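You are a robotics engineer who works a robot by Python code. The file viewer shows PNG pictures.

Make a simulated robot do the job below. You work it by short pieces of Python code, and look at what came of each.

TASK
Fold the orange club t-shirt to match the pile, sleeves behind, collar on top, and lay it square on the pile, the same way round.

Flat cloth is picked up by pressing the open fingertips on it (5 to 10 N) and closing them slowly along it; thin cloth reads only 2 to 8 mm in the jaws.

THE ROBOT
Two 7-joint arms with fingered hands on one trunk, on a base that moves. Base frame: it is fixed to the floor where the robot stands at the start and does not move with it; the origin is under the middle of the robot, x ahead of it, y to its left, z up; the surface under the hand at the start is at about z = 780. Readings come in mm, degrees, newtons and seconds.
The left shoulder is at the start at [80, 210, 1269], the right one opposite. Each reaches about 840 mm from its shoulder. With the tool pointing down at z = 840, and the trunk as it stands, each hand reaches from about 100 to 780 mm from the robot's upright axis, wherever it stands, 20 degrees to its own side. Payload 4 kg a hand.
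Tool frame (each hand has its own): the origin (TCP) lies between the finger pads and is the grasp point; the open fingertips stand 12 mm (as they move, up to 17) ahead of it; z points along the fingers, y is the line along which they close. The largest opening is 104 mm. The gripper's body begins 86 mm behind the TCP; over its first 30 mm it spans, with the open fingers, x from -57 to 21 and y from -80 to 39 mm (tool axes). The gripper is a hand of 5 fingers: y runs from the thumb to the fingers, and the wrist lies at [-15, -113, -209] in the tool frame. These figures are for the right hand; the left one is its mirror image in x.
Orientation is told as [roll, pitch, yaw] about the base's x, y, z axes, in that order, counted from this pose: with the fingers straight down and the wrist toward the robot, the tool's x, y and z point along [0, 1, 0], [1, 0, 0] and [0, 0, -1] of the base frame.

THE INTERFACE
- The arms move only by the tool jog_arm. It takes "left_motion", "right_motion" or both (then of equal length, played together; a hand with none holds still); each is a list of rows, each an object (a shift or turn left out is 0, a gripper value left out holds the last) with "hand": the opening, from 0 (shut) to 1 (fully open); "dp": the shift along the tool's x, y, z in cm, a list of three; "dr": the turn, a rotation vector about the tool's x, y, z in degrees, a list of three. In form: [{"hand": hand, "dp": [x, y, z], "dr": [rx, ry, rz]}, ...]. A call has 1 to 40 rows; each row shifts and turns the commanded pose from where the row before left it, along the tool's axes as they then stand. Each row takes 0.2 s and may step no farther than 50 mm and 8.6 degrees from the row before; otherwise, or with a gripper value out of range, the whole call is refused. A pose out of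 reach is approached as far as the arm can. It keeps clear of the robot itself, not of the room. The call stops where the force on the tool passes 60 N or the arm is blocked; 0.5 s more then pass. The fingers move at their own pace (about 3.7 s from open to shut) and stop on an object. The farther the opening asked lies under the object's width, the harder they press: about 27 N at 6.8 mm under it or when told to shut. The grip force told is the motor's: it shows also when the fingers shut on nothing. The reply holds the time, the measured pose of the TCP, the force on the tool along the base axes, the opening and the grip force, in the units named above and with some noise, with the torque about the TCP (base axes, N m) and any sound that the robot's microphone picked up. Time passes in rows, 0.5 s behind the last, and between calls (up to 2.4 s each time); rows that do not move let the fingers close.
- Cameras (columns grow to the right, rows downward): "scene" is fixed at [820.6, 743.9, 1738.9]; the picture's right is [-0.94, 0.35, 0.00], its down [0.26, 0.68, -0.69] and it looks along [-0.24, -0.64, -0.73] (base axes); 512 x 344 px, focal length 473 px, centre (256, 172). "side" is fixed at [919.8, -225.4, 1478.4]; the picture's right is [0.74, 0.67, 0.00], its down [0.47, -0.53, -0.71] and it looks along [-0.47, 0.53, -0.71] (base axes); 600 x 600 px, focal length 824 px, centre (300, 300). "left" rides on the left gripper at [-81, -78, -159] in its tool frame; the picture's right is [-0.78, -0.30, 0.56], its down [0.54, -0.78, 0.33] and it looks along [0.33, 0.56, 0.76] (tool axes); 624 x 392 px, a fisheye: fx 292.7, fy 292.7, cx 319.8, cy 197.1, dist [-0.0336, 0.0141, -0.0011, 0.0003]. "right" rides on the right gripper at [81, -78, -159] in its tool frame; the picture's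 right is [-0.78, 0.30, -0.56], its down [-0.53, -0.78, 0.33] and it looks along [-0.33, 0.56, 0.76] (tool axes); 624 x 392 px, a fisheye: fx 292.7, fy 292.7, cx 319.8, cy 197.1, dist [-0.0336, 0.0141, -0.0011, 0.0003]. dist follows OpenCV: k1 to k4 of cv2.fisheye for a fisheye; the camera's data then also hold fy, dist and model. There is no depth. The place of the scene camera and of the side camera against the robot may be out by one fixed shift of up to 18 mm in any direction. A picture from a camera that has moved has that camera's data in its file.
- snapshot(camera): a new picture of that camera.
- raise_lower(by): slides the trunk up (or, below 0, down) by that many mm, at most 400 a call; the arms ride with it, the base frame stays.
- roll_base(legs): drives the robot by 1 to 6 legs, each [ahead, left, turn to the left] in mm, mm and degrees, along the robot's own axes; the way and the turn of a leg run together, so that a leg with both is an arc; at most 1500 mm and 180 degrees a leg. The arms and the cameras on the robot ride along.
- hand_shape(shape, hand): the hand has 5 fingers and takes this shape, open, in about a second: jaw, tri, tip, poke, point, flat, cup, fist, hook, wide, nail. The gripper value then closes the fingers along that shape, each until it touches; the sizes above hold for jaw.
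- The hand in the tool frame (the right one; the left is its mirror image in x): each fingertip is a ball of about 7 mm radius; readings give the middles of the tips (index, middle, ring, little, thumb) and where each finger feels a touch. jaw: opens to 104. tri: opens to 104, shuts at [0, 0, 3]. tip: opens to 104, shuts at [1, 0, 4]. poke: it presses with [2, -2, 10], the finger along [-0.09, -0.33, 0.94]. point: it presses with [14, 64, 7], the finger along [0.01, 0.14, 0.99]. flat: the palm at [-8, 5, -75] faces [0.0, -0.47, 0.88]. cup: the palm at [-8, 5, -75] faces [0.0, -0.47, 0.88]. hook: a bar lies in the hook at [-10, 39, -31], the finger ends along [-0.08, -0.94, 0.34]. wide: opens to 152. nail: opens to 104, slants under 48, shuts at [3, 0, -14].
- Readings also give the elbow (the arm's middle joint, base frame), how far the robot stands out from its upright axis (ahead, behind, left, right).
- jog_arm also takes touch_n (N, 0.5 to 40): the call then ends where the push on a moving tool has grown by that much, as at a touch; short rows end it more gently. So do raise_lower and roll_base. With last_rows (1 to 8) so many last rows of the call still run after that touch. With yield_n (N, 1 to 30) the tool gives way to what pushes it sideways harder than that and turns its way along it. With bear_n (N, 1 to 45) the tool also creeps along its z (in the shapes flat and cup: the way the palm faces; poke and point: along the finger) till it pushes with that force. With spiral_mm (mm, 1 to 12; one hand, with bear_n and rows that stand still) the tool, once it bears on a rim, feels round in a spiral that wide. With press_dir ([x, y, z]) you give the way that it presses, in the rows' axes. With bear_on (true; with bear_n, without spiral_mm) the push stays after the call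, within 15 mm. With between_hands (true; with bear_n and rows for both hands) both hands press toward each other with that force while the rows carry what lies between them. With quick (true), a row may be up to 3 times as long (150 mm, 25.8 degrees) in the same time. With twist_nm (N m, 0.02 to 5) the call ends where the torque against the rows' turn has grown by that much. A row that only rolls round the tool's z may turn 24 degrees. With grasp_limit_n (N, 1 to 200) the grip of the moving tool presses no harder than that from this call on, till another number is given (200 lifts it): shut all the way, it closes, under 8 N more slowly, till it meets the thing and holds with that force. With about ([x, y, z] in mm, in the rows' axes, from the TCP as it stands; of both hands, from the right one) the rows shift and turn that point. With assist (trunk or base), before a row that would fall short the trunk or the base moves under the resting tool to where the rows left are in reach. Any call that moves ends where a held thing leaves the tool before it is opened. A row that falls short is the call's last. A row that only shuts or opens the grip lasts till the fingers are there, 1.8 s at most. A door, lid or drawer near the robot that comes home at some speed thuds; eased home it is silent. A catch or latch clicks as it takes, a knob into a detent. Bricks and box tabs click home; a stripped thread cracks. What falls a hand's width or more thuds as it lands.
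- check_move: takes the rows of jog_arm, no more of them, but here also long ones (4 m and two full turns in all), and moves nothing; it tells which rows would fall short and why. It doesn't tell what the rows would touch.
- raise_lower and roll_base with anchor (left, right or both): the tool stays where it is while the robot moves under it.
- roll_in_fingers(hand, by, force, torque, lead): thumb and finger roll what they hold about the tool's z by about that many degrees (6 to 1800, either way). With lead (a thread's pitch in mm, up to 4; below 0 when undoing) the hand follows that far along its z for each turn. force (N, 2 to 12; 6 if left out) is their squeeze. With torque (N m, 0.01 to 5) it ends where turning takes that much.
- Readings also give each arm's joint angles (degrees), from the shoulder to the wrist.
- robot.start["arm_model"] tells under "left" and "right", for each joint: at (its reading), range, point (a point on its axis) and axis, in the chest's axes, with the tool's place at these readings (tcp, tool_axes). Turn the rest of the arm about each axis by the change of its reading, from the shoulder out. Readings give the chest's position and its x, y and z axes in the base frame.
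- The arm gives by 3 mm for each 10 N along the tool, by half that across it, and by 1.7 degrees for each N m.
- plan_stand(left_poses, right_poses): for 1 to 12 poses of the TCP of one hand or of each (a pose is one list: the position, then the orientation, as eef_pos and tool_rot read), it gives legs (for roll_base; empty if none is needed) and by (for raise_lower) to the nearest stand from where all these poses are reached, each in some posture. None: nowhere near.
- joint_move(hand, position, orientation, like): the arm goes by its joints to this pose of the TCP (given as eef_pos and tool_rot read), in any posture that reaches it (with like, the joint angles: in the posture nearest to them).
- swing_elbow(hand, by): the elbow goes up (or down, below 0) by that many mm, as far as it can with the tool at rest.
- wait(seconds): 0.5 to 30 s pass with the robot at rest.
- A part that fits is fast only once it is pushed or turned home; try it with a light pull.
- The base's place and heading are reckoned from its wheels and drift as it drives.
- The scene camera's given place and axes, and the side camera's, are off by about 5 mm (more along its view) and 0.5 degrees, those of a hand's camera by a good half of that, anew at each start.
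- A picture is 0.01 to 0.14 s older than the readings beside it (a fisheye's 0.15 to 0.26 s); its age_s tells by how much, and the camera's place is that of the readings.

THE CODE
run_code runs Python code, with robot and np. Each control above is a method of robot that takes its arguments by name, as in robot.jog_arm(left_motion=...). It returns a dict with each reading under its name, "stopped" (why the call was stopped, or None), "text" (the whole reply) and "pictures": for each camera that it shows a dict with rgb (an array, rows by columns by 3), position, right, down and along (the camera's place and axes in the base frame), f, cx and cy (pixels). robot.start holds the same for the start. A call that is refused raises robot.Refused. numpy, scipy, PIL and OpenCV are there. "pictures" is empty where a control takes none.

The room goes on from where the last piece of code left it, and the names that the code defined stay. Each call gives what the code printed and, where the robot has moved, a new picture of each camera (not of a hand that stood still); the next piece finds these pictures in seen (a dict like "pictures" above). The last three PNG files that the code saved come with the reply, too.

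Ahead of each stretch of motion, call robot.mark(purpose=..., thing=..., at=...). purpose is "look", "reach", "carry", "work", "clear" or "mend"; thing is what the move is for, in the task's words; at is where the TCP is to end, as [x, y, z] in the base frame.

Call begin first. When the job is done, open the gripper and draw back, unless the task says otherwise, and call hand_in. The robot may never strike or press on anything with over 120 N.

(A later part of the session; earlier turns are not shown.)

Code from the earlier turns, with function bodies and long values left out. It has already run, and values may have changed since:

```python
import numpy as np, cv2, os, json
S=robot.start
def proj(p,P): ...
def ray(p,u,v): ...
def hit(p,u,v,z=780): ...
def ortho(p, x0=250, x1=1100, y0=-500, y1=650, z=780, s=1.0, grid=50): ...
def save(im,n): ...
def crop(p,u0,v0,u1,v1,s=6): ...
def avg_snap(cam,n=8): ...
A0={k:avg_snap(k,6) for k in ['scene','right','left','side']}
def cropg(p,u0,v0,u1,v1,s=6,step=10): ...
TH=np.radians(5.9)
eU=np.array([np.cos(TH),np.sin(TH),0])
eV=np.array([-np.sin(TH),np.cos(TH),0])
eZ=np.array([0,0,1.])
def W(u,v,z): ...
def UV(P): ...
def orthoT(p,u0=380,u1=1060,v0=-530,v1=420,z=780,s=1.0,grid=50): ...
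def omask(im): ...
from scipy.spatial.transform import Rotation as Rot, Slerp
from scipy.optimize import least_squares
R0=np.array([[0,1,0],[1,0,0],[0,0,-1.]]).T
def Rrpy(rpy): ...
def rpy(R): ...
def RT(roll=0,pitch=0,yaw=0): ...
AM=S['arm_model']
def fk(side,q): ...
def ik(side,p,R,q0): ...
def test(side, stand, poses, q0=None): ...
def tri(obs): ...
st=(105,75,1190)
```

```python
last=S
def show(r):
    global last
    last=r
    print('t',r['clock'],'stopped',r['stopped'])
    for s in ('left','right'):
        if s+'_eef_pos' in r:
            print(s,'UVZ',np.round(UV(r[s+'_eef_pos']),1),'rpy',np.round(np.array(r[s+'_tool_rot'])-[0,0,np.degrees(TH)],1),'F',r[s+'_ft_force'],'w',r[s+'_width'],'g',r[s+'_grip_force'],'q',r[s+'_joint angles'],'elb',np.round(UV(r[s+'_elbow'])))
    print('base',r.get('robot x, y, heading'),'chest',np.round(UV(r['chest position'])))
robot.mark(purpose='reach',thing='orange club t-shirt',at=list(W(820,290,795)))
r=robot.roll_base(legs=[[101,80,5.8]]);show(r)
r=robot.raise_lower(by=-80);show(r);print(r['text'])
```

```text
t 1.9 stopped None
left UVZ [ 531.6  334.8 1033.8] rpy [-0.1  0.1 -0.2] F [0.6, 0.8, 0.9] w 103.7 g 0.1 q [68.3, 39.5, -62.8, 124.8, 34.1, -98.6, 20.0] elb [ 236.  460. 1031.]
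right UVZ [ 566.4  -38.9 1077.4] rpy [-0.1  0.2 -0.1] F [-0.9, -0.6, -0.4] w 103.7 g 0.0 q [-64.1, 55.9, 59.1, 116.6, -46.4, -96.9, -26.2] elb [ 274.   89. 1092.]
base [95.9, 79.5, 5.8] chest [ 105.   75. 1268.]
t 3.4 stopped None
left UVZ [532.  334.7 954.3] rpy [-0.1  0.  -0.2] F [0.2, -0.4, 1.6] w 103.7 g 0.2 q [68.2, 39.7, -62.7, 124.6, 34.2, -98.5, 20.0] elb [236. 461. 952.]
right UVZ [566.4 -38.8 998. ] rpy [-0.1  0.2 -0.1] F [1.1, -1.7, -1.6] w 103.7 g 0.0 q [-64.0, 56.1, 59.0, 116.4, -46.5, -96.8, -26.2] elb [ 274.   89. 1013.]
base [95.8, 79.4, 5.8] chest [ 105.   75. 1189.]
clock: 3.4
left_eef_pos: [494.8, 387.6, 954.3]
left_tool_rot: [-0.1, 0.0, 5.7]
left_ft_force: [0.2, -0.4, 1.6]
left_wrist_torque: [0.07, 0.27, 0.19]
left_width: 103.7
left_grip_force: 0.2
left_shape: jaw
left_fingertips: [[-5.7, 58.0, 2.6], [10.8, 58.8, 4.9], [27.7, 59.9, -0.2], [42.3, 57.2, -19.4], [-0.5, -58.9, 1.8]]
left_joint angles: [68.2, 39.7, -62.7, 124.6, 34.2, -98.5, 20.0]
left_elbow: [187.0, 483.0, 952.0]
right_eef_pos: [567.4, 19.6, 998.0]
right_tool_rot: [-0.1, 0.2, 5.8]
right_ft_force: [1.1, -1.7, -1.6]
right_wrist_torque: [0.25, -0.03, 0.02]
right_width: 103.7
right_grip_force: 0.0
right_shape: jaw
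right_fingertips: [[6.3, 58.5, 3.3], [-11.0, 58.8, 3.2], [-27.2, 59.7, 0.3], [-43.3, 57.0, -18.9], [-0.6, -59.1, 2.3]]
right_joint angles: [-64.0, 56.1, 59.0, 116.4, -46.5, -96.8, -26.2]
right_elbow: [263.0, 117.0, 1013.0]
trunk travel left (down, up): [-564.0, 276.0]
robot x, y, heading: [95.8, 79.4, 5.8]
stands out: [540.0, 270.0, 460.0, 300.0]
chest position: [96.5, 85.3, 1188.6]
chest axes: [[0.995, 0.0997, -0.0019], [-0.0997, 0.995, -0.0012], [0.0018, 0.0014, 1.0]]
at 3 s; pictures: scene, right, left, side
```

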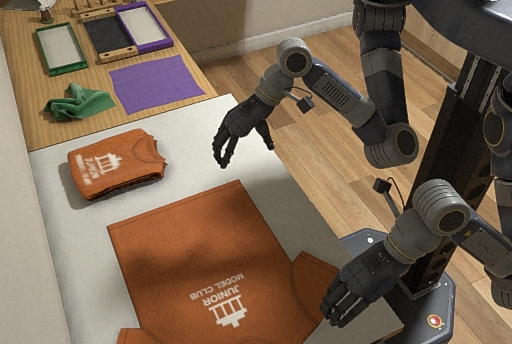

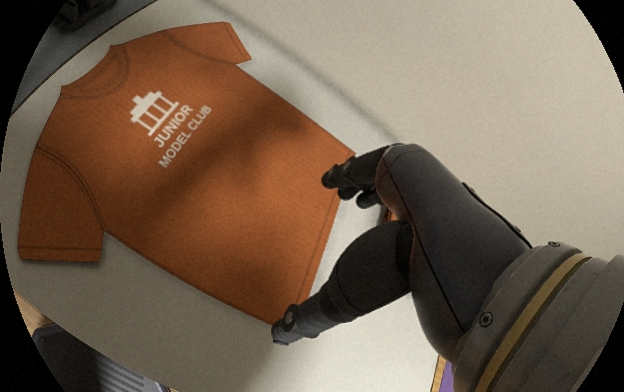

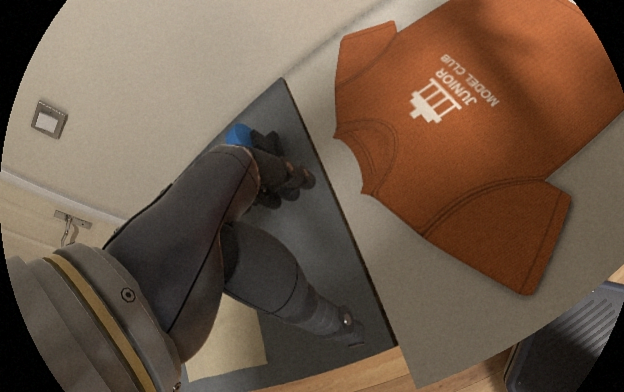

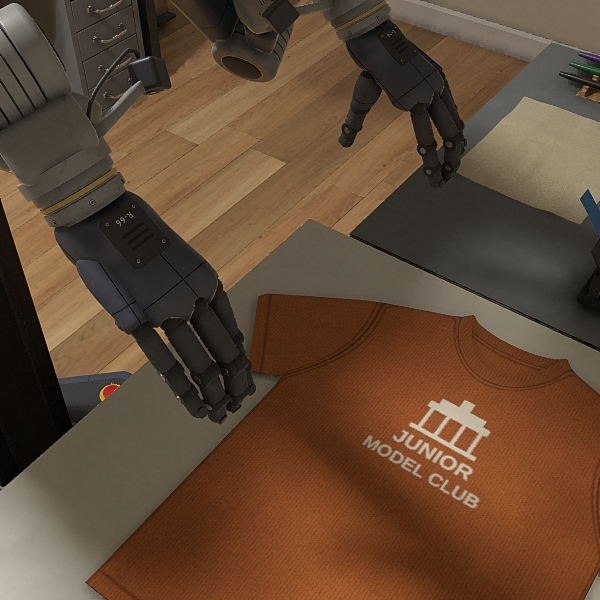

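```python
A1={k:avg_snap(k,4) for k in ['scene','right','left','side']}
def outline(p,z=782):
    im=orthoT(p,grid=0,z=z)
    m=(omask(im)>0.2).astype(np.uint8)
    n,lab,st,c=cv2.connectedComponentsWithStats(m)
    l=lab[1060-700,420-50]; mm=(lab==l)
    def ext_u(v): r=np.where(mm[:,420-v])[0]; return (int(1060-r.max()),int(1060-r.min())) if len(r) else None
    def ext_v(u): r=np.where(mm[1060-u,:])[0]; return (int(420-r.max()),int(420-r.min())) if len(r) else None
    print('u at v',[(v,ext_u(v)) for v in (-140,-50,50,100,210)])
    print('v at u',[(u,ext_v(u)) for u in (560,630,670,726,782,800,820,850,890)])
for k in ('left','right'): outline(A1[k])
def cur(side,r=None):
    r=r or last
    return np.array(r[side+'_eef_pos'],float),Rrpy(r[side+'_tool_rot'])
def rows_from(p0,R0_,poses,hands=None):
    rows=[];p,R=p0,R0_
    for i,(pn,Rn) in enumerate(poses):
        row={'dp':[float(x) for x in R.T@(pn-p)/10],'dr':[float(x) for x in np.degrees(Rot.from_matrix(R.T@Rn).as_rotvec())]}
        if hands is not None and hands[i] is not None: row['hand']=float(hands[i])
        rows.append(row);p,R=pn,Rn
    return rows
from scipy.interpolate import PchipInterpolator, CubicSpline
def tp(side,r=None):
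    r=r or last
    return np.r_[UV(r[side+'_eef_pos']),np.array(r[side+'_tool_rot'])-[0,0,np.degrees(TH)]]
def pose(k): return W(*k[:3]),RT(*k[3:6])
def ease(n,a=0.25):
    # trapezoid speed profile, n steps
    t=(np.arange(n)+0.5)/n
    v=np.minimum(1,np.minimum(t,1-t)/a+0.15) if a>0 else np.ones(n)
    return np.cumsum(v)/v.sum()
def spline(keysets,n,a=0.25):
    # keysets: list (per hand) of arrays of keys (u,v,z,r,p,y); common timing
    ks=[np.array(k,float) for k in keysets]
    d=np.max([np.maximum(np.linalg.norm(np.diff(k[:,:3],axis=0),axis=1),4*np.linalg.norm(np.diff(k[:,3:],axis=0),axis=1)) for k in ks],axis=0)
    t=np.r_[0,np.cumsum(np.maximum(d,1e-3))];t/=t[-1]
    s=ease(n,a)
    return [PchipInterpolator(t,k)(s) for k in ks]
def mk(side,path,hands=None,start=None):
    p,R=cur(side) if start is None else pose(start)
    return rows_from(p,R,[pose(k) for k in path],hands)
def maxstep(rows): return round(max(np.linalg.norm(r['dp']) for r in rows)*10,1),round(max(np.linalg.norm(r['dr']) for r in rows),1)
L=[(820,290,830,0,0,0),(820,290,793,0,0,0),(840,290,1170,0,-25,0),(480,290,800,0,-5,0)]
Rr=[(820,-139,830,0,0,0),(820,-139,793,0,0,0),(840,-139,1170,0,-25,0),(480,-139,800,0,-5,0)]
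c=robot.check_move(left_motion=mk('left',L),right_motion=mk('right',Rr));print(c)
save(orthoT(A1['left'],z=782,s=1.3),'a.png')
```

```text
u at v [(-140, (659, 767)), (-50, (545, 851)), (50, (538, 906)), (100, (538, 905)), (210, (440, 1008))]
v at u [(560, (-71, 293)), (630, (-123, 319)), (670, (-147, 334)), (726, (-175, 323)), (782, (-122, 339)), (800, (-102, 324)), (820, (-80, 317)), (850, (-51, 306)), (890, (-17, 289))]
u at v [(-140, (572, 902)), (-50, (537, 901)), (50, (537, 901)), (100, (536, 900)), (210, (439, 999))]
v at u [(560, (-138, 290)), (630, (-162, 317)), (670, (-162, 328)), (726, (-162, 320)), (782, (-161, 330)), (800, (-155, 320)), (820, (-122, 313)), (850, (-140, 302)), (890, (-162, 285))]
{'stopped': None, 'text': 'every row is in reach\nleft fingertips at the last pose, as now bent (base frame): [[505.0, 337.0, 802.0], [504.0, 354.0, 801.0], [503.0, 371.0, 805.0], [497.0, 385.0, 824.0], [388.0, 331.0, 793.0]]\nright fingertips at the last pose, as now bent (base frame): [[548.0, -78.0, 802.0], [551.0, -95.0, 801.0], [553.0, -112.0, 805.0], [550.0, -127.0, 824.0], [433.0, -96.0, 792.0]]', 'every row is in reach': '', 'left fingertips at the last pose, as now bent (base frame)': [[505.0, 337.0, 802.0], [504.0, 354.0, 801.0], [503.0, 371.0, 805.0], [497.0, 385.0, 824.0], [388.0, 331.0, 793.0]], 'right fingertips at the last pose, as now bent (base frame)': [[548.0, -78.0, 802.0], [551.0, -95.0, 801.0], [553.0, -112.0, 805.0], [550.0, -127.0, 824.0], [433.0, -96.0, 792.0]], 'pictures': {}}
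at 3 s; pictures: scene, side, a.png
```

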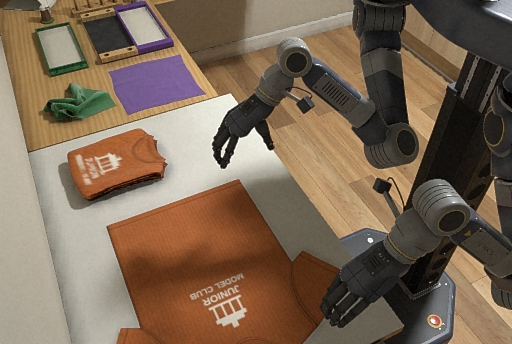

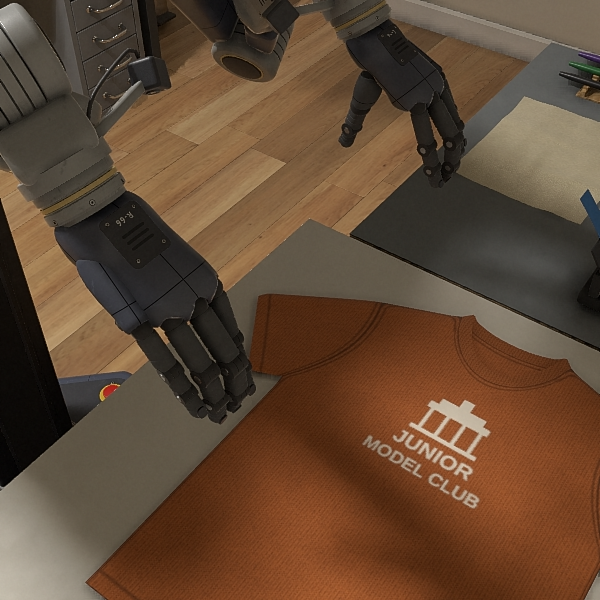

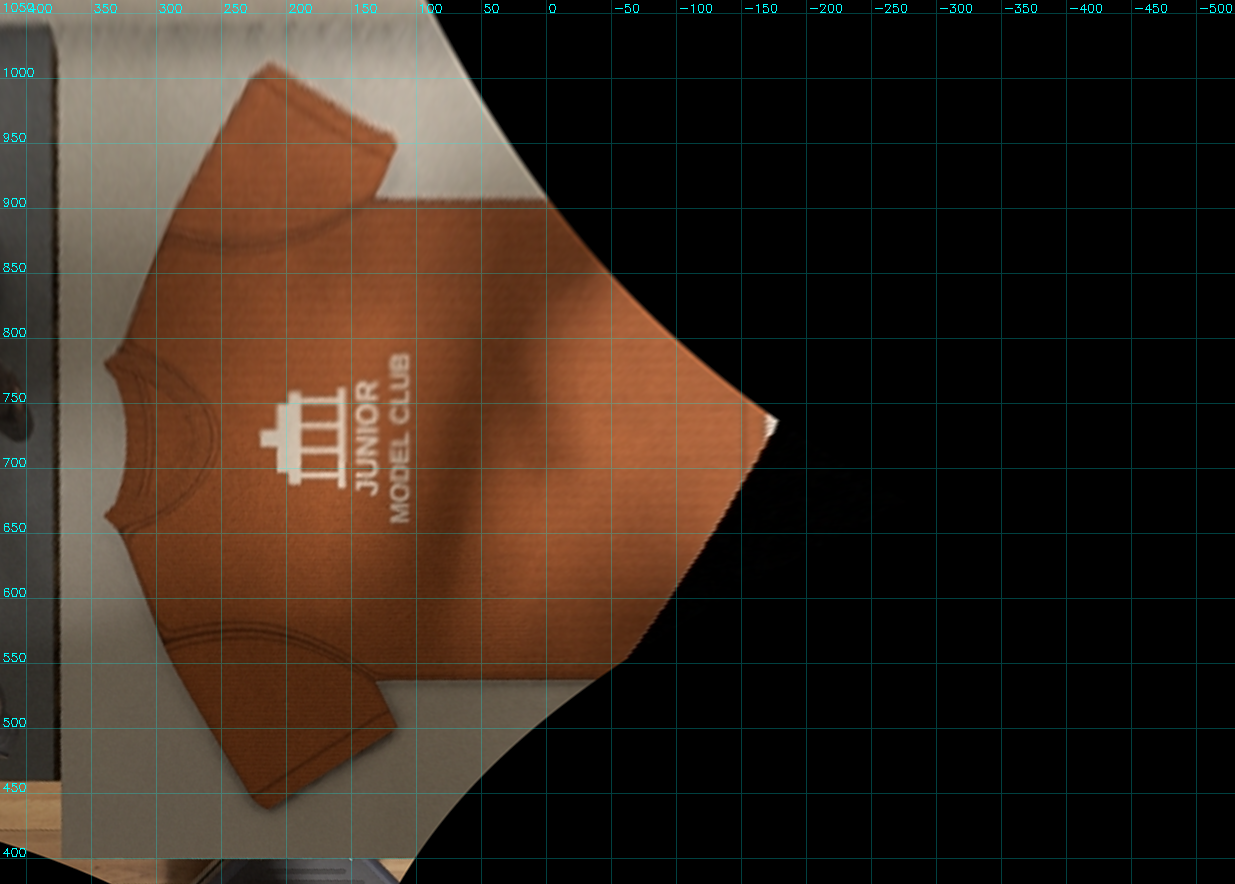

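```python
st=(105,75,1189)
qg=test('right',st,[(812,-139,860,0,0,0)],q0=np.array([21,62,-56,43,37,-54,17.]))
q0=np.array(last['right_joint angles'])
for s in np.linspace(0,1,9):
    p,R,pts=fk('right',q0+(qg-q0)*s);print(np.round(p+st),np.round(rpy(R)),np.round(pts[3]+st))
for like in ([5,50,-20,45,15,-62,5],[10,55,-35,45,25,-60,10]):
    qg2=test('right',st,[(812,-139,860,0,0,0)],q0=np.array(like,float))
test('right',st,[(820,-139,795,0,0,0),(830,-139,1000,0,-10,0),(840,-139,1170,0,-25,0),(660,-139,980,0,-15,0),(480,-139,800,0,-10,0)],q0=qg)
```

```text
right (812, -139, 860, 0, 0, 0) err 0.0 [ 23  62 -56  49  36 -58  19] elbow [ 416. -251. 1038.]
[ 565.  -38. 1000.] [ 0. -0.  0.] [ 274.   90. 1014.]
[ 639.  -10. 1063.] [  0. -13.   4.] [ 317.   67. 1013.]
[ 692.   21. 1114.] [ -1. -22.  10.] [ 356.   35. 1014.]
[ 731.   49. 1139.] [ -4. -27.  16.] [ 389.   -4. 1015.]
[ 762.   66. 1131.] [ -6. -27.  20.] [ 414.  -49. 1018.]
[ 790.   62. 1090.] [ -6. -23.  21.] [ 429.  -98. 1022.]
[ 812.   28. 1023.] [ -5. -17.  18.] [ 435. -150. 1026.]
[822. -40. 943.] [-2. -8. 11.] [ 430. -202. 1032.]
[ 812. -139.  860.] [0. 0. 0.] [ 416. -251. 1038.]
right (812, -139, 860, 0, 0, 0) err 0.0 [ 10  54 -19  49  12 -64   5] elbow [ 408. -183.  996.]
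right (812, -139, 860, 0, 0, 0) err 0.0 [ 16  56 -35  49  22 -62  11] elbow [ 410. -213. 1008.]
right (820, -139, 795, 0, 0, 0) err 0.0 [ 18  59 -57  37  36 -47  17] elbow [ 417. -231. 1026.]
right (830, -139, 1000, 0, -10, 0) err 0.0 [ 26  70 -53  60  36 -65  22] elbow [ 427. -271. 1077.]
right (840, -139, 1170, 0, -25, 0) err 0.0 [ 26  82 -47  66  35 -67  24] elbow [ 441. -281. 1136.]
right (660, -139, 980, 0, -15, 0) err 0.0 [ 51  49 -65 109  24 -78  32] elbow [ 308. -319.  986.]
right (480, -139, 800, 0, -10, 0) err 0.0 [  98   53 -137  123   -9  -53   64] elbow [ 135. -379. 1018.]
at 3 s; pictures: none, as the robot has not moved
```

```python
def go(Lk=None,Rk=None,n=12,hl=None,hr=None,a=0.25,dry=False,startL=None,startR=None,**kw):
    sets=[];sides=[]
    if Lk is not None: sets.append([tp('left') if startL is None else startL]+[np.array(k,float) for k in Lk]);sides.append('left')
    if Rk is not None: sets.append([tp('right') if startR is None else startR]+[np.array(k,float) for k in Rk]);sides.append('right')
    paths=spline(sets,n,a);args={}
    for s,pth,ks in zip(sides,paths,sets):
        h=hl if s=='left' else hr
        if h is not None and np.isscalar(h): h=[h]*n
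        args[s+'_motion']=mk(s,pth,h,start=ks[0])
        print(s,'max step',maxstep(args[s+'_motion']))
    c=robot.check_move(**args);print(c['text'].split('\n')[0] if 'every row' in c['text'] else c['text'])
    if dry or 'every row is in reach' not in c['text']: return None
    r=robot.jog_arm(**args,**kw);show(r);return r
robot.mark(purpose='reach',thing='orange club t-shirt',at=list(W(818,287,800)))
r=go([(770,295,870,0,0,0),(818,287,810,0,0,0)],[(775,-122,880,0,0,0),(818,-138,810,0,0,0)],n=13,hl=0.48,hr=0.48)
print(r['left_fingertips'],r['right_fingertips'])
```

```text
left max step (np.float64(34.4), np.float64(0.0))
right max step (np.float64(33.3), np.float64(0.0))
every row is in reach
t 7.1 stopped None
left UVZ [816.4 286.2 810.3] rpy [ 0.   0.1 -0.3] F [0.6, -1.0, -0.3] w 49.7 g 0.1 q [20.7, 58.5, -55.3, 43.2, 34.2, -51.4, 17.3] elb [ 411.  387. 1022.]
right UVZ [ 817.7 -138.8  809.5] rpy [0.1 0.  0. ] F [0.1, -1.5, 0.7] w 49.9 g 0.1 q [-17.5, 60.5, 61.0, 42.1, -35.1, -50.6, -24.5] elb [ 422.  -44. 1033.]
base [95.8, 79.4, 5.8] chest [ 107.   74. 1189.]
[[-6.1, 31.2, 3.6], [11.6, 31.9, 2.8], [27.0, 32.5, 0.0], [43.5, 33.5, -11.6], [0.0, -32.8, 3.0]] [[6.0, 32.0, 3.8], [-11.3, 32.0, 3.3], [-27.0, 31.5, -0.1], [-42.5, 33.9, -11.8], [-0.1, -33.6, 3.1]]
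at 7 s; pictures: scene, right, left, side
```

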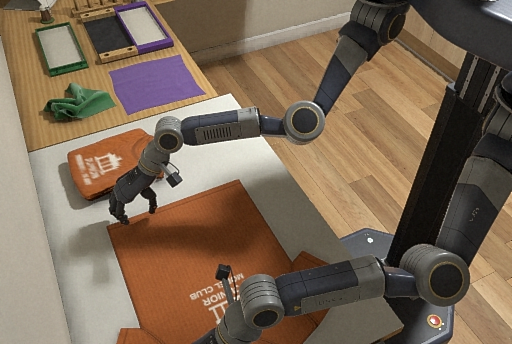

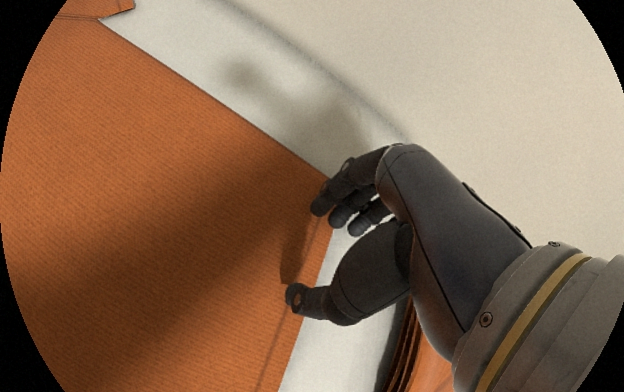

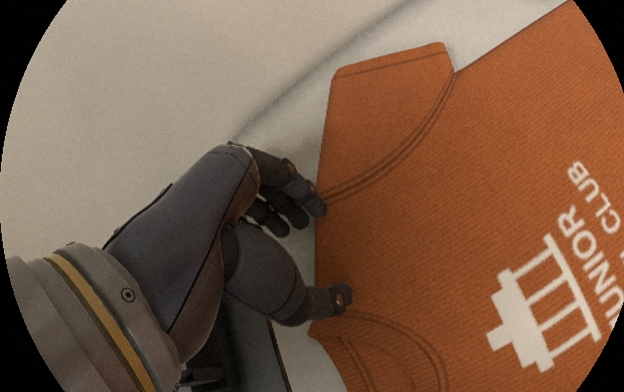

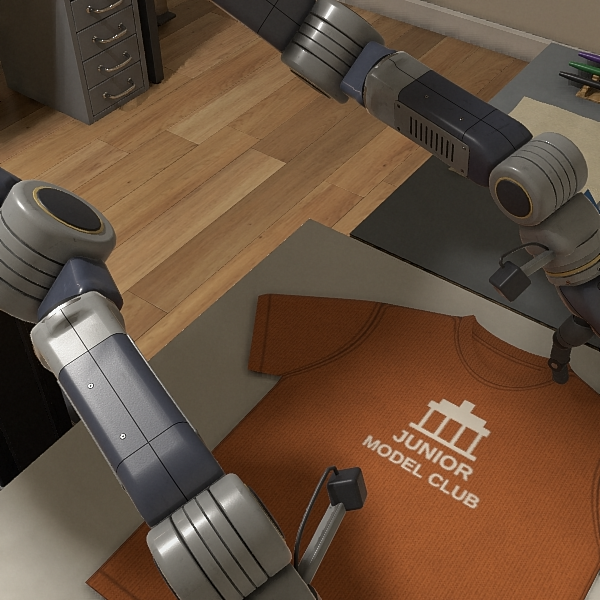

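```python
def tips(side,r=None):
    r=r or last
    p,R=cur(side,r);return np.array([UV(p+R@np.array(t)) for t in r[side+'_fingertips']])
def ov(p,u0,u1,v0,v1,z=782,s=3,pts=(),grid=25):
    im=orthoT(p,u0,u1,v0,v1,z,s,grid)
    for t in pts: cv2.circle(im,(int((v1-t[1])*s),int((u1-t[0])*s)),int(7*s),(0,255,0),1)
    return im
save(np.hstack([ov(seen['left'],700,960,170,370,pts=tips('left')),ov(seen['right'],700,960,-230,-30,pts=tips('right'))]),'a.png')
```

```text
at 7 s; pictures: a.png
```

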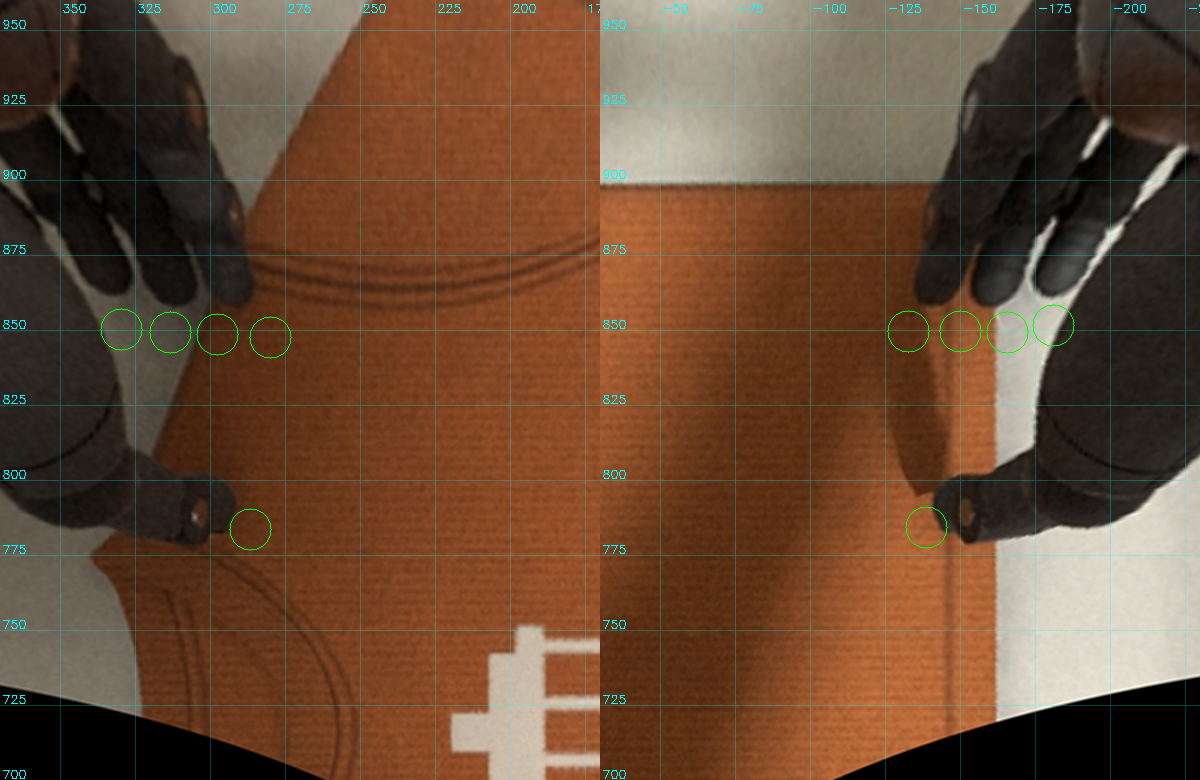

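```python
r=go([(816.5,284,796,0,0,0)],[(816.5,-138,796,0,0,0)],n=2,a=0)
rows=[{'hand':0.48}]*5
r=robot.jog_arm(left_motion=rows,right_motion=rows,bear_n=7);show(r);print(r['text'][:1500])
```

```text
left max step (np.float64(7.2), np.float64(0.2))
right max step (np.float64(6.8), np.float64(0.1))
every row is in reach
t 8.0 stopped None
left UVZ [816.5 284.2 796.1] rpy [0.  0.1 0.2] F [-0.9, -0.2, 1.1] w 49.7 g 0.1 q [19.7, 57.7, -55.2, 41.2, 33.5, -49.4, 17.9] elb [ 411.  382. 1019.]
right UVZ [ 816.6 -138.3  796.2] rpy [0.1 0.1 0. ] F [-0.2, -1.6, -0.5] w 49.9 g 0.0 q [-17.0, 59.6, 61.0, 40.7, -34.7, -48.8, -24.3] elb [ 419.  -46. 1028.]
base [95.8, 79.4, 5.8] chest [ 107.   74. 1189.]
t 9.5 stopped None
left UVZ [816.7 284.  792.6] rpy [-0.1 -0.1  0.2] F [-0.1, -1.1, 5.7] w 49.5 g 0.1 q [19.1, 57.7, -55.0, 39.8, 33.6, -48.3, 17.6] elb [ 412.  379. 1019.]
right UVZ [ 816.8 -138.6  792.4] rpy [ 0.1 -0.2 -0.1] F [-1.7, 0.0, 7.2] w 50.4 g 0.0 q [-16.4, 59.4, 60.7, 39.3, -34.7, -47.6, -23.9] elb [ 420.  -49. 1027.]
base [95.7, 79.4, 5.8] chest [ 105.   74. 1189.]
clock: 9.5
left_eef_pos: [783.2, 366.4, 792.6]
left_tool_rot: [-0.1, -0.1, 6.1]
left_ft_force: [-0.1, -1.1, 5.7]
left_mean force: [-0.29, -0.92, 3.55]
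left_wrist_torque: [0.24, 0.15, 0.25]
left_width: 49.5
left_grip_force: 0.1
left_shape: jaw
left_fingertips: [[-6.1, 31.2, 3.6], [11.1, 30.6, 4.3], [27.0, 32.5, 0.0], [43.5, 33.5, -11.6], [0.0, -32.8, 3.0]]
left_joint angles: [19.1, 57.7, -55.0, 39.8, 33.6, -48.3, 17.6]
left_elbow: [371.0, 419.0, 1019.0]
right_eef_pos: [826.7, -53.9, 792.4]
right_tool_rot: [0.1, -0.2, 5.8]
right_ft_force: [-1.7, 0.0, 7.2]
right_mean force: [-0.76, -0.34, 4.41]
right_wrist_torque: [0.13, 0.07, 0.09]
right_width: 50.4
right_grip_force: 0.0
right_shape: jaw
right_fingertips: [[6.0, 32.0, 3.8], [-10.7, 31.6, 4.2], [-27.0, 31.5, -0.1], [-42.5, 33.9, -11.8], [0.4, -33.6, 2.7]]
right_joint angles: [-16.4, 59.4, 60.7, 39.3, -34.7, -47.6, -23.9]
right_elbow: [423.0, -6.0, 1027.0]
left joints allow a turn about the tool's z of: [40.0, -60.0]
right joints allow a turn about the tool's z of: [50.0, -40.0]
trunk travel left (down, up): [-564.0, 276.0]
robot x, y, heading: [95.7, 79.4, 5.8]
stands out: [780.0, 270.0, 380.0, 290.0]
chest position: [96.5, 84.5, 1188.6]
chest axes: [[0.995, 0.0997, -0.0018], [-0.0997, 0.995, -0.0005], [0.0017, 0.0007, 1.0]]
at 9 s; pictures: scene, right, left, side
```

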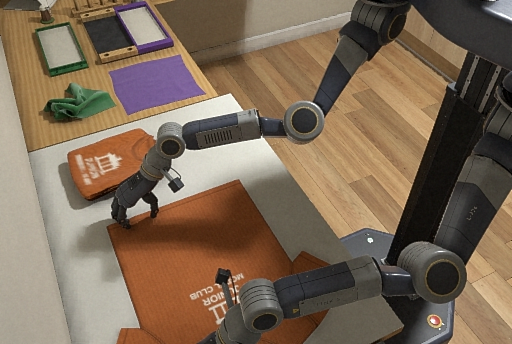

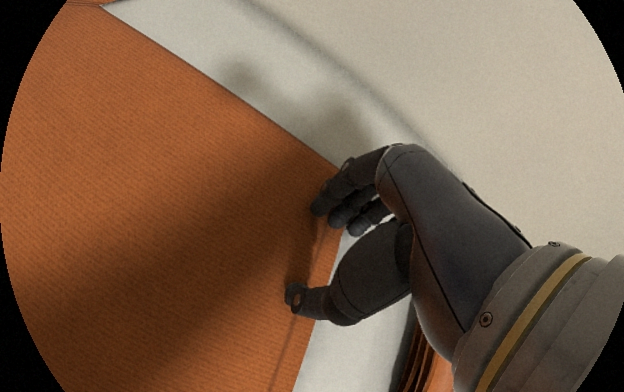

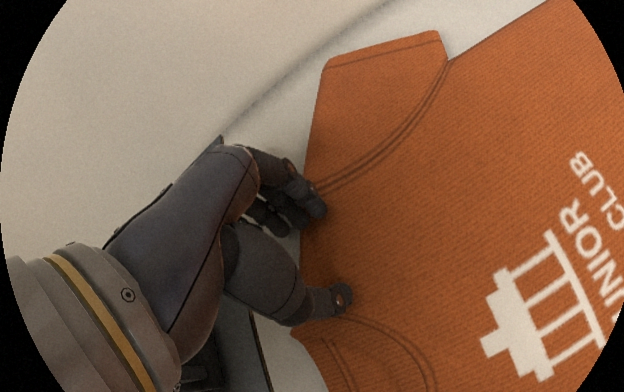

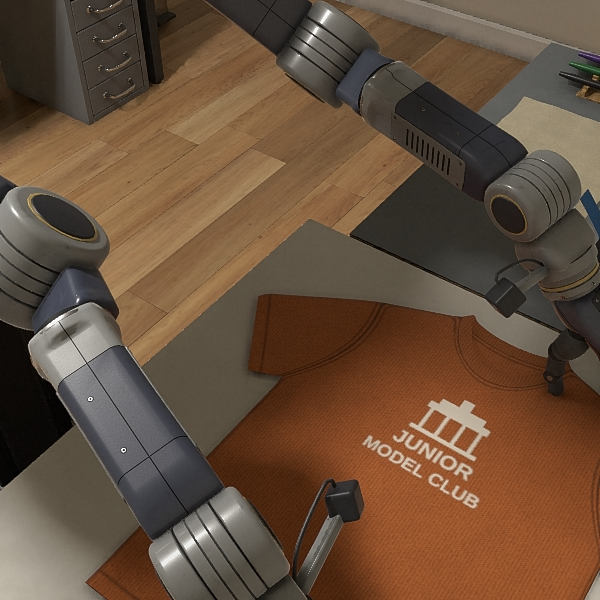

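```python
rows=[{'hand':0.48}]+[{'hand':float(h)} for h in np.linspace(0.42,0.12,6)]+[{'hand':0.0}]*3
r=robot.jog_arm(left_motion=rows,right_motion=rows,bear_n=7);show(r);print(r['text'][:1500])
```

```text
t 14.2 stopped None
left UVZ [817.2 283.1 791.6] rpy [-0.2 -0.4  0.1] F [-0.7, -1.6, 9.0] w 7.6 g 26.7 q [18.9, 57.6, -54.8, 39.5, 33.5, -47.7, 17.5] elb [ 412.  378. 1018.]
right UVZ [ 817.1 -138.2  791.1] rpy [ 0.1 -0.5 -0.1] F [-0.6, 0.2, 7.6] w 9.4 g 27.3 q [-16.3, 59.2, 60.6, 39.0, -34.4, -47.0, -23.9] elb [ 419.  -49. 1027.]
base [95.7, 79.3, 5.8] chest [ 104.   74. 1189.]
clock: 14.2
left_eef_pos: [783.8, 365.6, 791.6]
left_tool_rot: [-0.2, -0.4, 6.0]
left_ft_force: [-0.7, -1.6, 9.0]
left_mean force: [-0.25, -0.55, 6.66]
left_wrist_torque: [-0.01, 0.05, 0.07]
left_width: 7.6
left_grip_force: 26.7
left_shape: jaw
left_fingertips: [[-4.6, 11.1, 2.7], [10.2, 9.6, 2.4], [26.9, 7.4, 0.1], [43.1, 8.6, -11.8], [-0.7, -2.4, -0.1]]
left_joint angles: [18.9, 57.6, -54.8, 39.5, 33.5, -47.7, 17.5]
left_elbow: [371.0, 418.0, 1018.0]
right_eef_pos: [827.0, -53.5, 791.1]
right_tool_rot: [0.1, -0.5, 5.8]
right_ft_force: [-0.6, 0.2, 7.6]
right_mean force: [-0.14, -0.12, 6.63]
right_wrist_torque: [0.13, -0.24, 0.02]
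right_width: 9.4
right_grip_force: 27.3
right_shape: jaw
right_fingertips: [[5.5, 11.5, 3.1], [-9.9, 11.0, 1.7], [-27.2, 7.1, -0.6], [-42.8, 9.8, -11.8], [1.4, -4.7, -0.5]]
right_joint angles: [-16.3, 59.2, 60.6, 39.0, -34.4, -47.0, -23.9]
right_elbow: [422.0, -6.0, 1027.0]
left joints allow a turn about the tool's z of: [40.0, -50.0]
right joints allow a turn about the tool's z of: [50.0, -40.0]
trunk travel left (down, up): [-564.0, 276.0]
robot x, y, heading: [95.7, 79.3, 5.8]
stands out: [770.0, 270.0, 380.0, 290.0]
chest position: [95.8, 84.5, 1188.7]
chest axes: [[0.995, 0.0997, -0.0011], [-0.0997, 0.995, -0.0006], [0.0011, 0.0007, 1.0]]
at 14 s; pictures: scene, right, left, side
```

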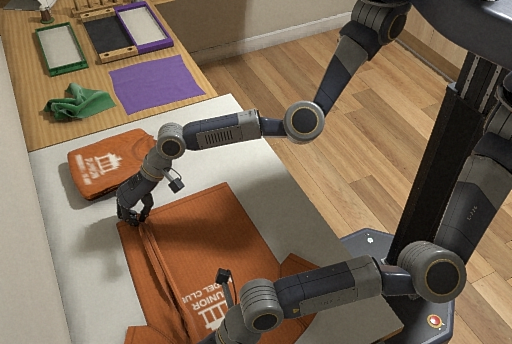

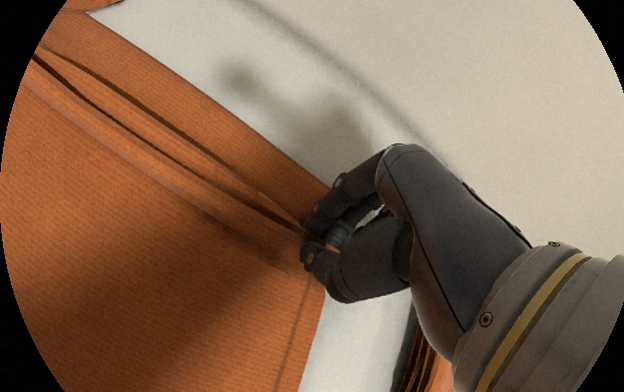

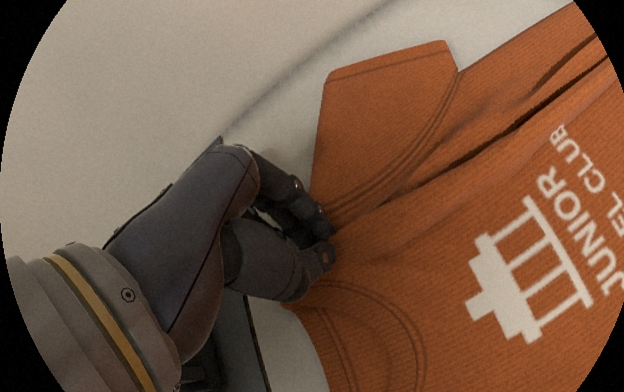

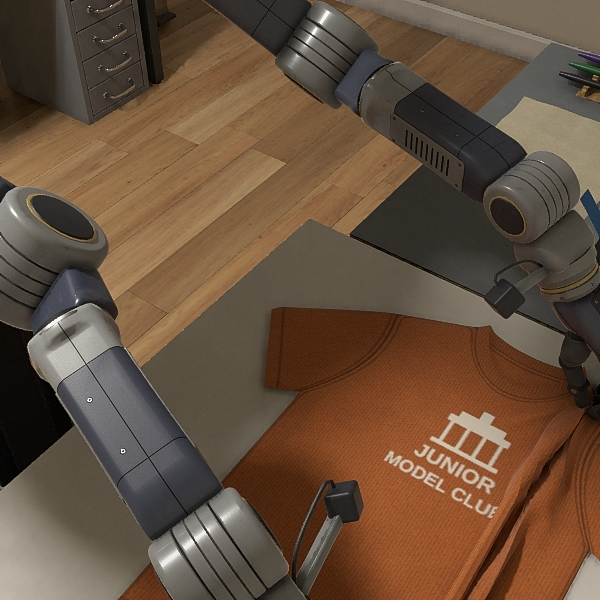

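```python
def gam(im,g=0.6): return (255*(im/255.)**g).astype(np.uint8)
a=avg_snap('left',4);b=avg_snap('right',4)
save(np.hstack([gam(crop(a,260,170,400,320,5)),gam(crop(b,250,170,390,320,5))]),'a.png')
save(np.hstack([orthoT(avg_snap('side',2),400,1000,-200,380,782,1.2),orthoT(avg_snap('scene',2),400,1000,-200,380,782,1.2)]),'b.png')
```

```text
at 15 s; pictures: a.png, b.png
```

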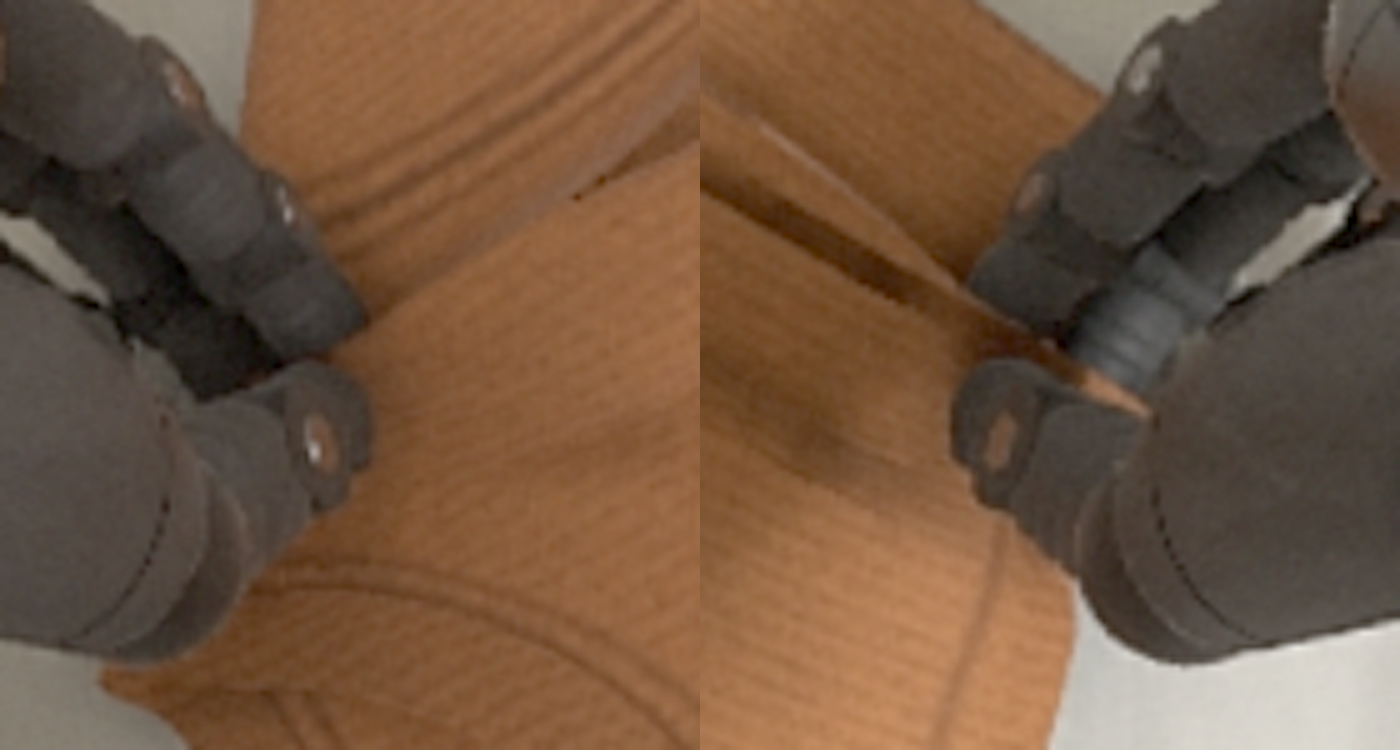

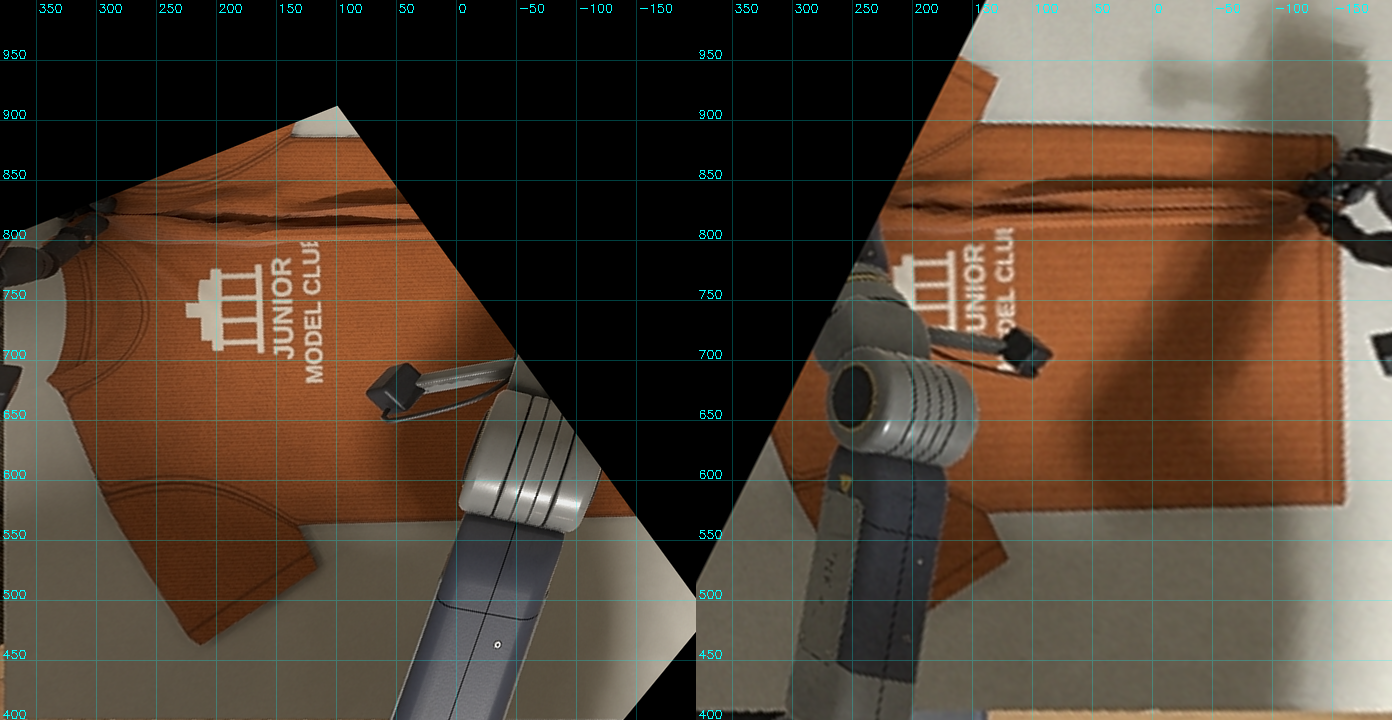

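```python
robot.mark(purpose='work',thing='orange club t-shirt',at=list(W(860,286,1150)))
r=go([(820,284,850,0,0,0),(838,285,1000,0,-8,0),(860,285,1150,0,-18,0)],[(820,-139,850,0,0,0),(838,-140,1000,0,-8,0),(860,-140,1150,0,-18,0)],n=17)
```

```text
left max step (np.float64(26.0), np.float64(1.8))
right max step (np.float64(25.9), np.float64(1.8))
every row is in reach
t 18.5 stopped None
left UVZ [ 861.7  284.9 1144.4] rpy [  0.4 -17.7   0.1] F [-1.5, -2.8, -0.4] w 3.5 g 27.0 q [21.4, 85.2, -46.1, 53.9, 37.5, -68.8, 19.6] elb [ 455.  404. 1150.]
right UVZ [ 862.  -138.6 1143.7] rpy [ -0.1 -17.5   0. ] F [-0.3, 0.3, -1.5] w 0.9 g 27.6 q [-19.4, 87.4, 51.7, 53.1, -39.8, -67.8, -24.8] elb [ 459.  -23. 1163.]
base [95.8, 79.4, 5.8] chest [ 107.   74. 1189.]
at 19 s; pictures: scene, right, left, side
```

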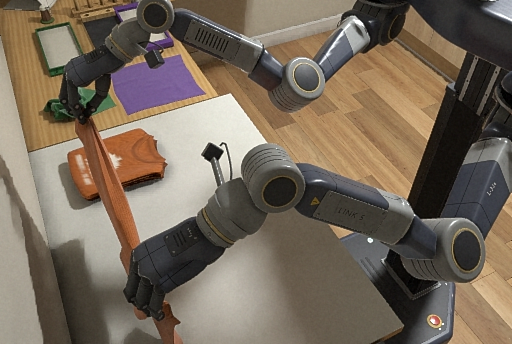

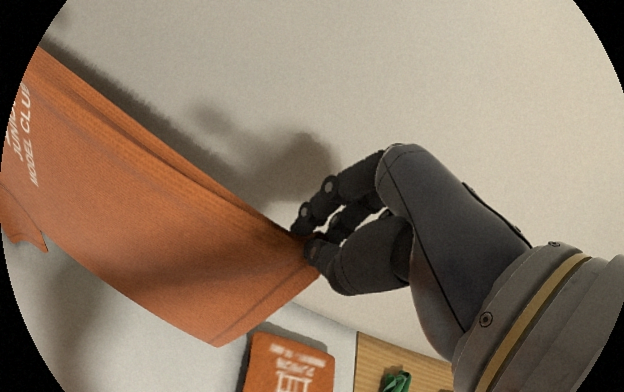

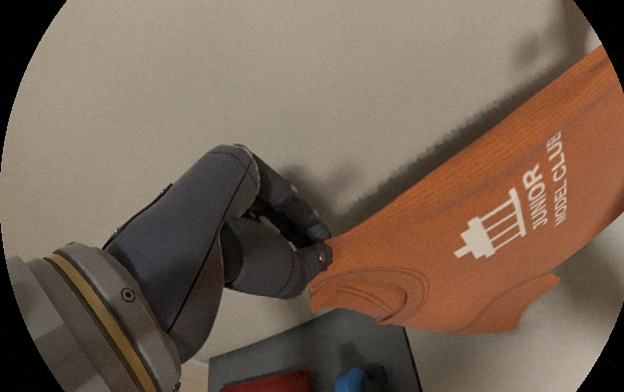

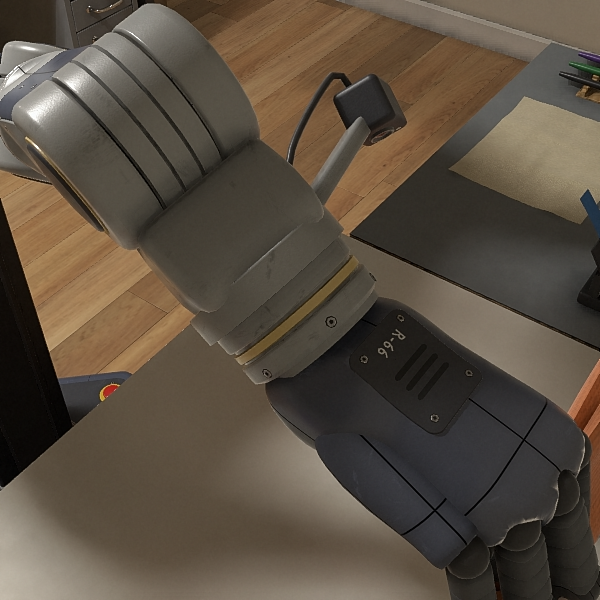

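```python
a=avg_snap('left',3);b=avg_snap('right',3);c=avg_snap('scene',3)
save(np.vstack([cropg(a,290,130,624,350,4),]),'a.png')
save(np.hstack([cropg(b,0,100,120,280,4)[:720],cropg(c,50,90,210,344,3)[:720]]),'b.png')
for o in ([(a,(558,277)),(b,(46,250))],[(a,(513,331)),(b,(9,238))]):
    X,e=tri(o);print(np.round(UV(X)),e)
def planeview(p,u,v0,v1,z0,z1,s=1.5):
    zs=z1-np.arange(int((z1-z0)*s))/s; vs=v1-np.arange(int((v1-v0)*s))/s
    Z,V=np.meshgrid(zs,vs,indexing='ij')
    P=u*eU+V[...,None]*eV+Z[...,None]*eZ
    uv=proj(p,P).astype(np.float32)
    im=cv2.remap(np.ascontiguousarray(p['rgb']),uv[...,0],uv[...,1],cv2.INTER_CUBIC)
    for z in range(z0//50*50+50,z1,50): cv2.putText(im,'-%d'%z,(0,int((z1-z)*s)+4),0,0.4,(0,255,255),1)
    for v in range(v0//50*50+50,v1,50): cv2.putText(im,'|%d'%v,(int((v1-v)*s)-2,12),0,0.4,(0,255,255),1)
    return im
save(np.hstack([planeview(a,860,-200,380,760,1180,1.2),planeview(b,860,-200,380,760,1180,1.2)]),'c.png')
```

```text
[850. 108. 849.] [array([0.4, 0.7]), array([ 0.4, -0.7])]
[833. 200. 791.] [array([-0.5, -1.1]), array([-0.6,  1. ])]
at 19 s; pictures: a.png, b.png, c.png
```

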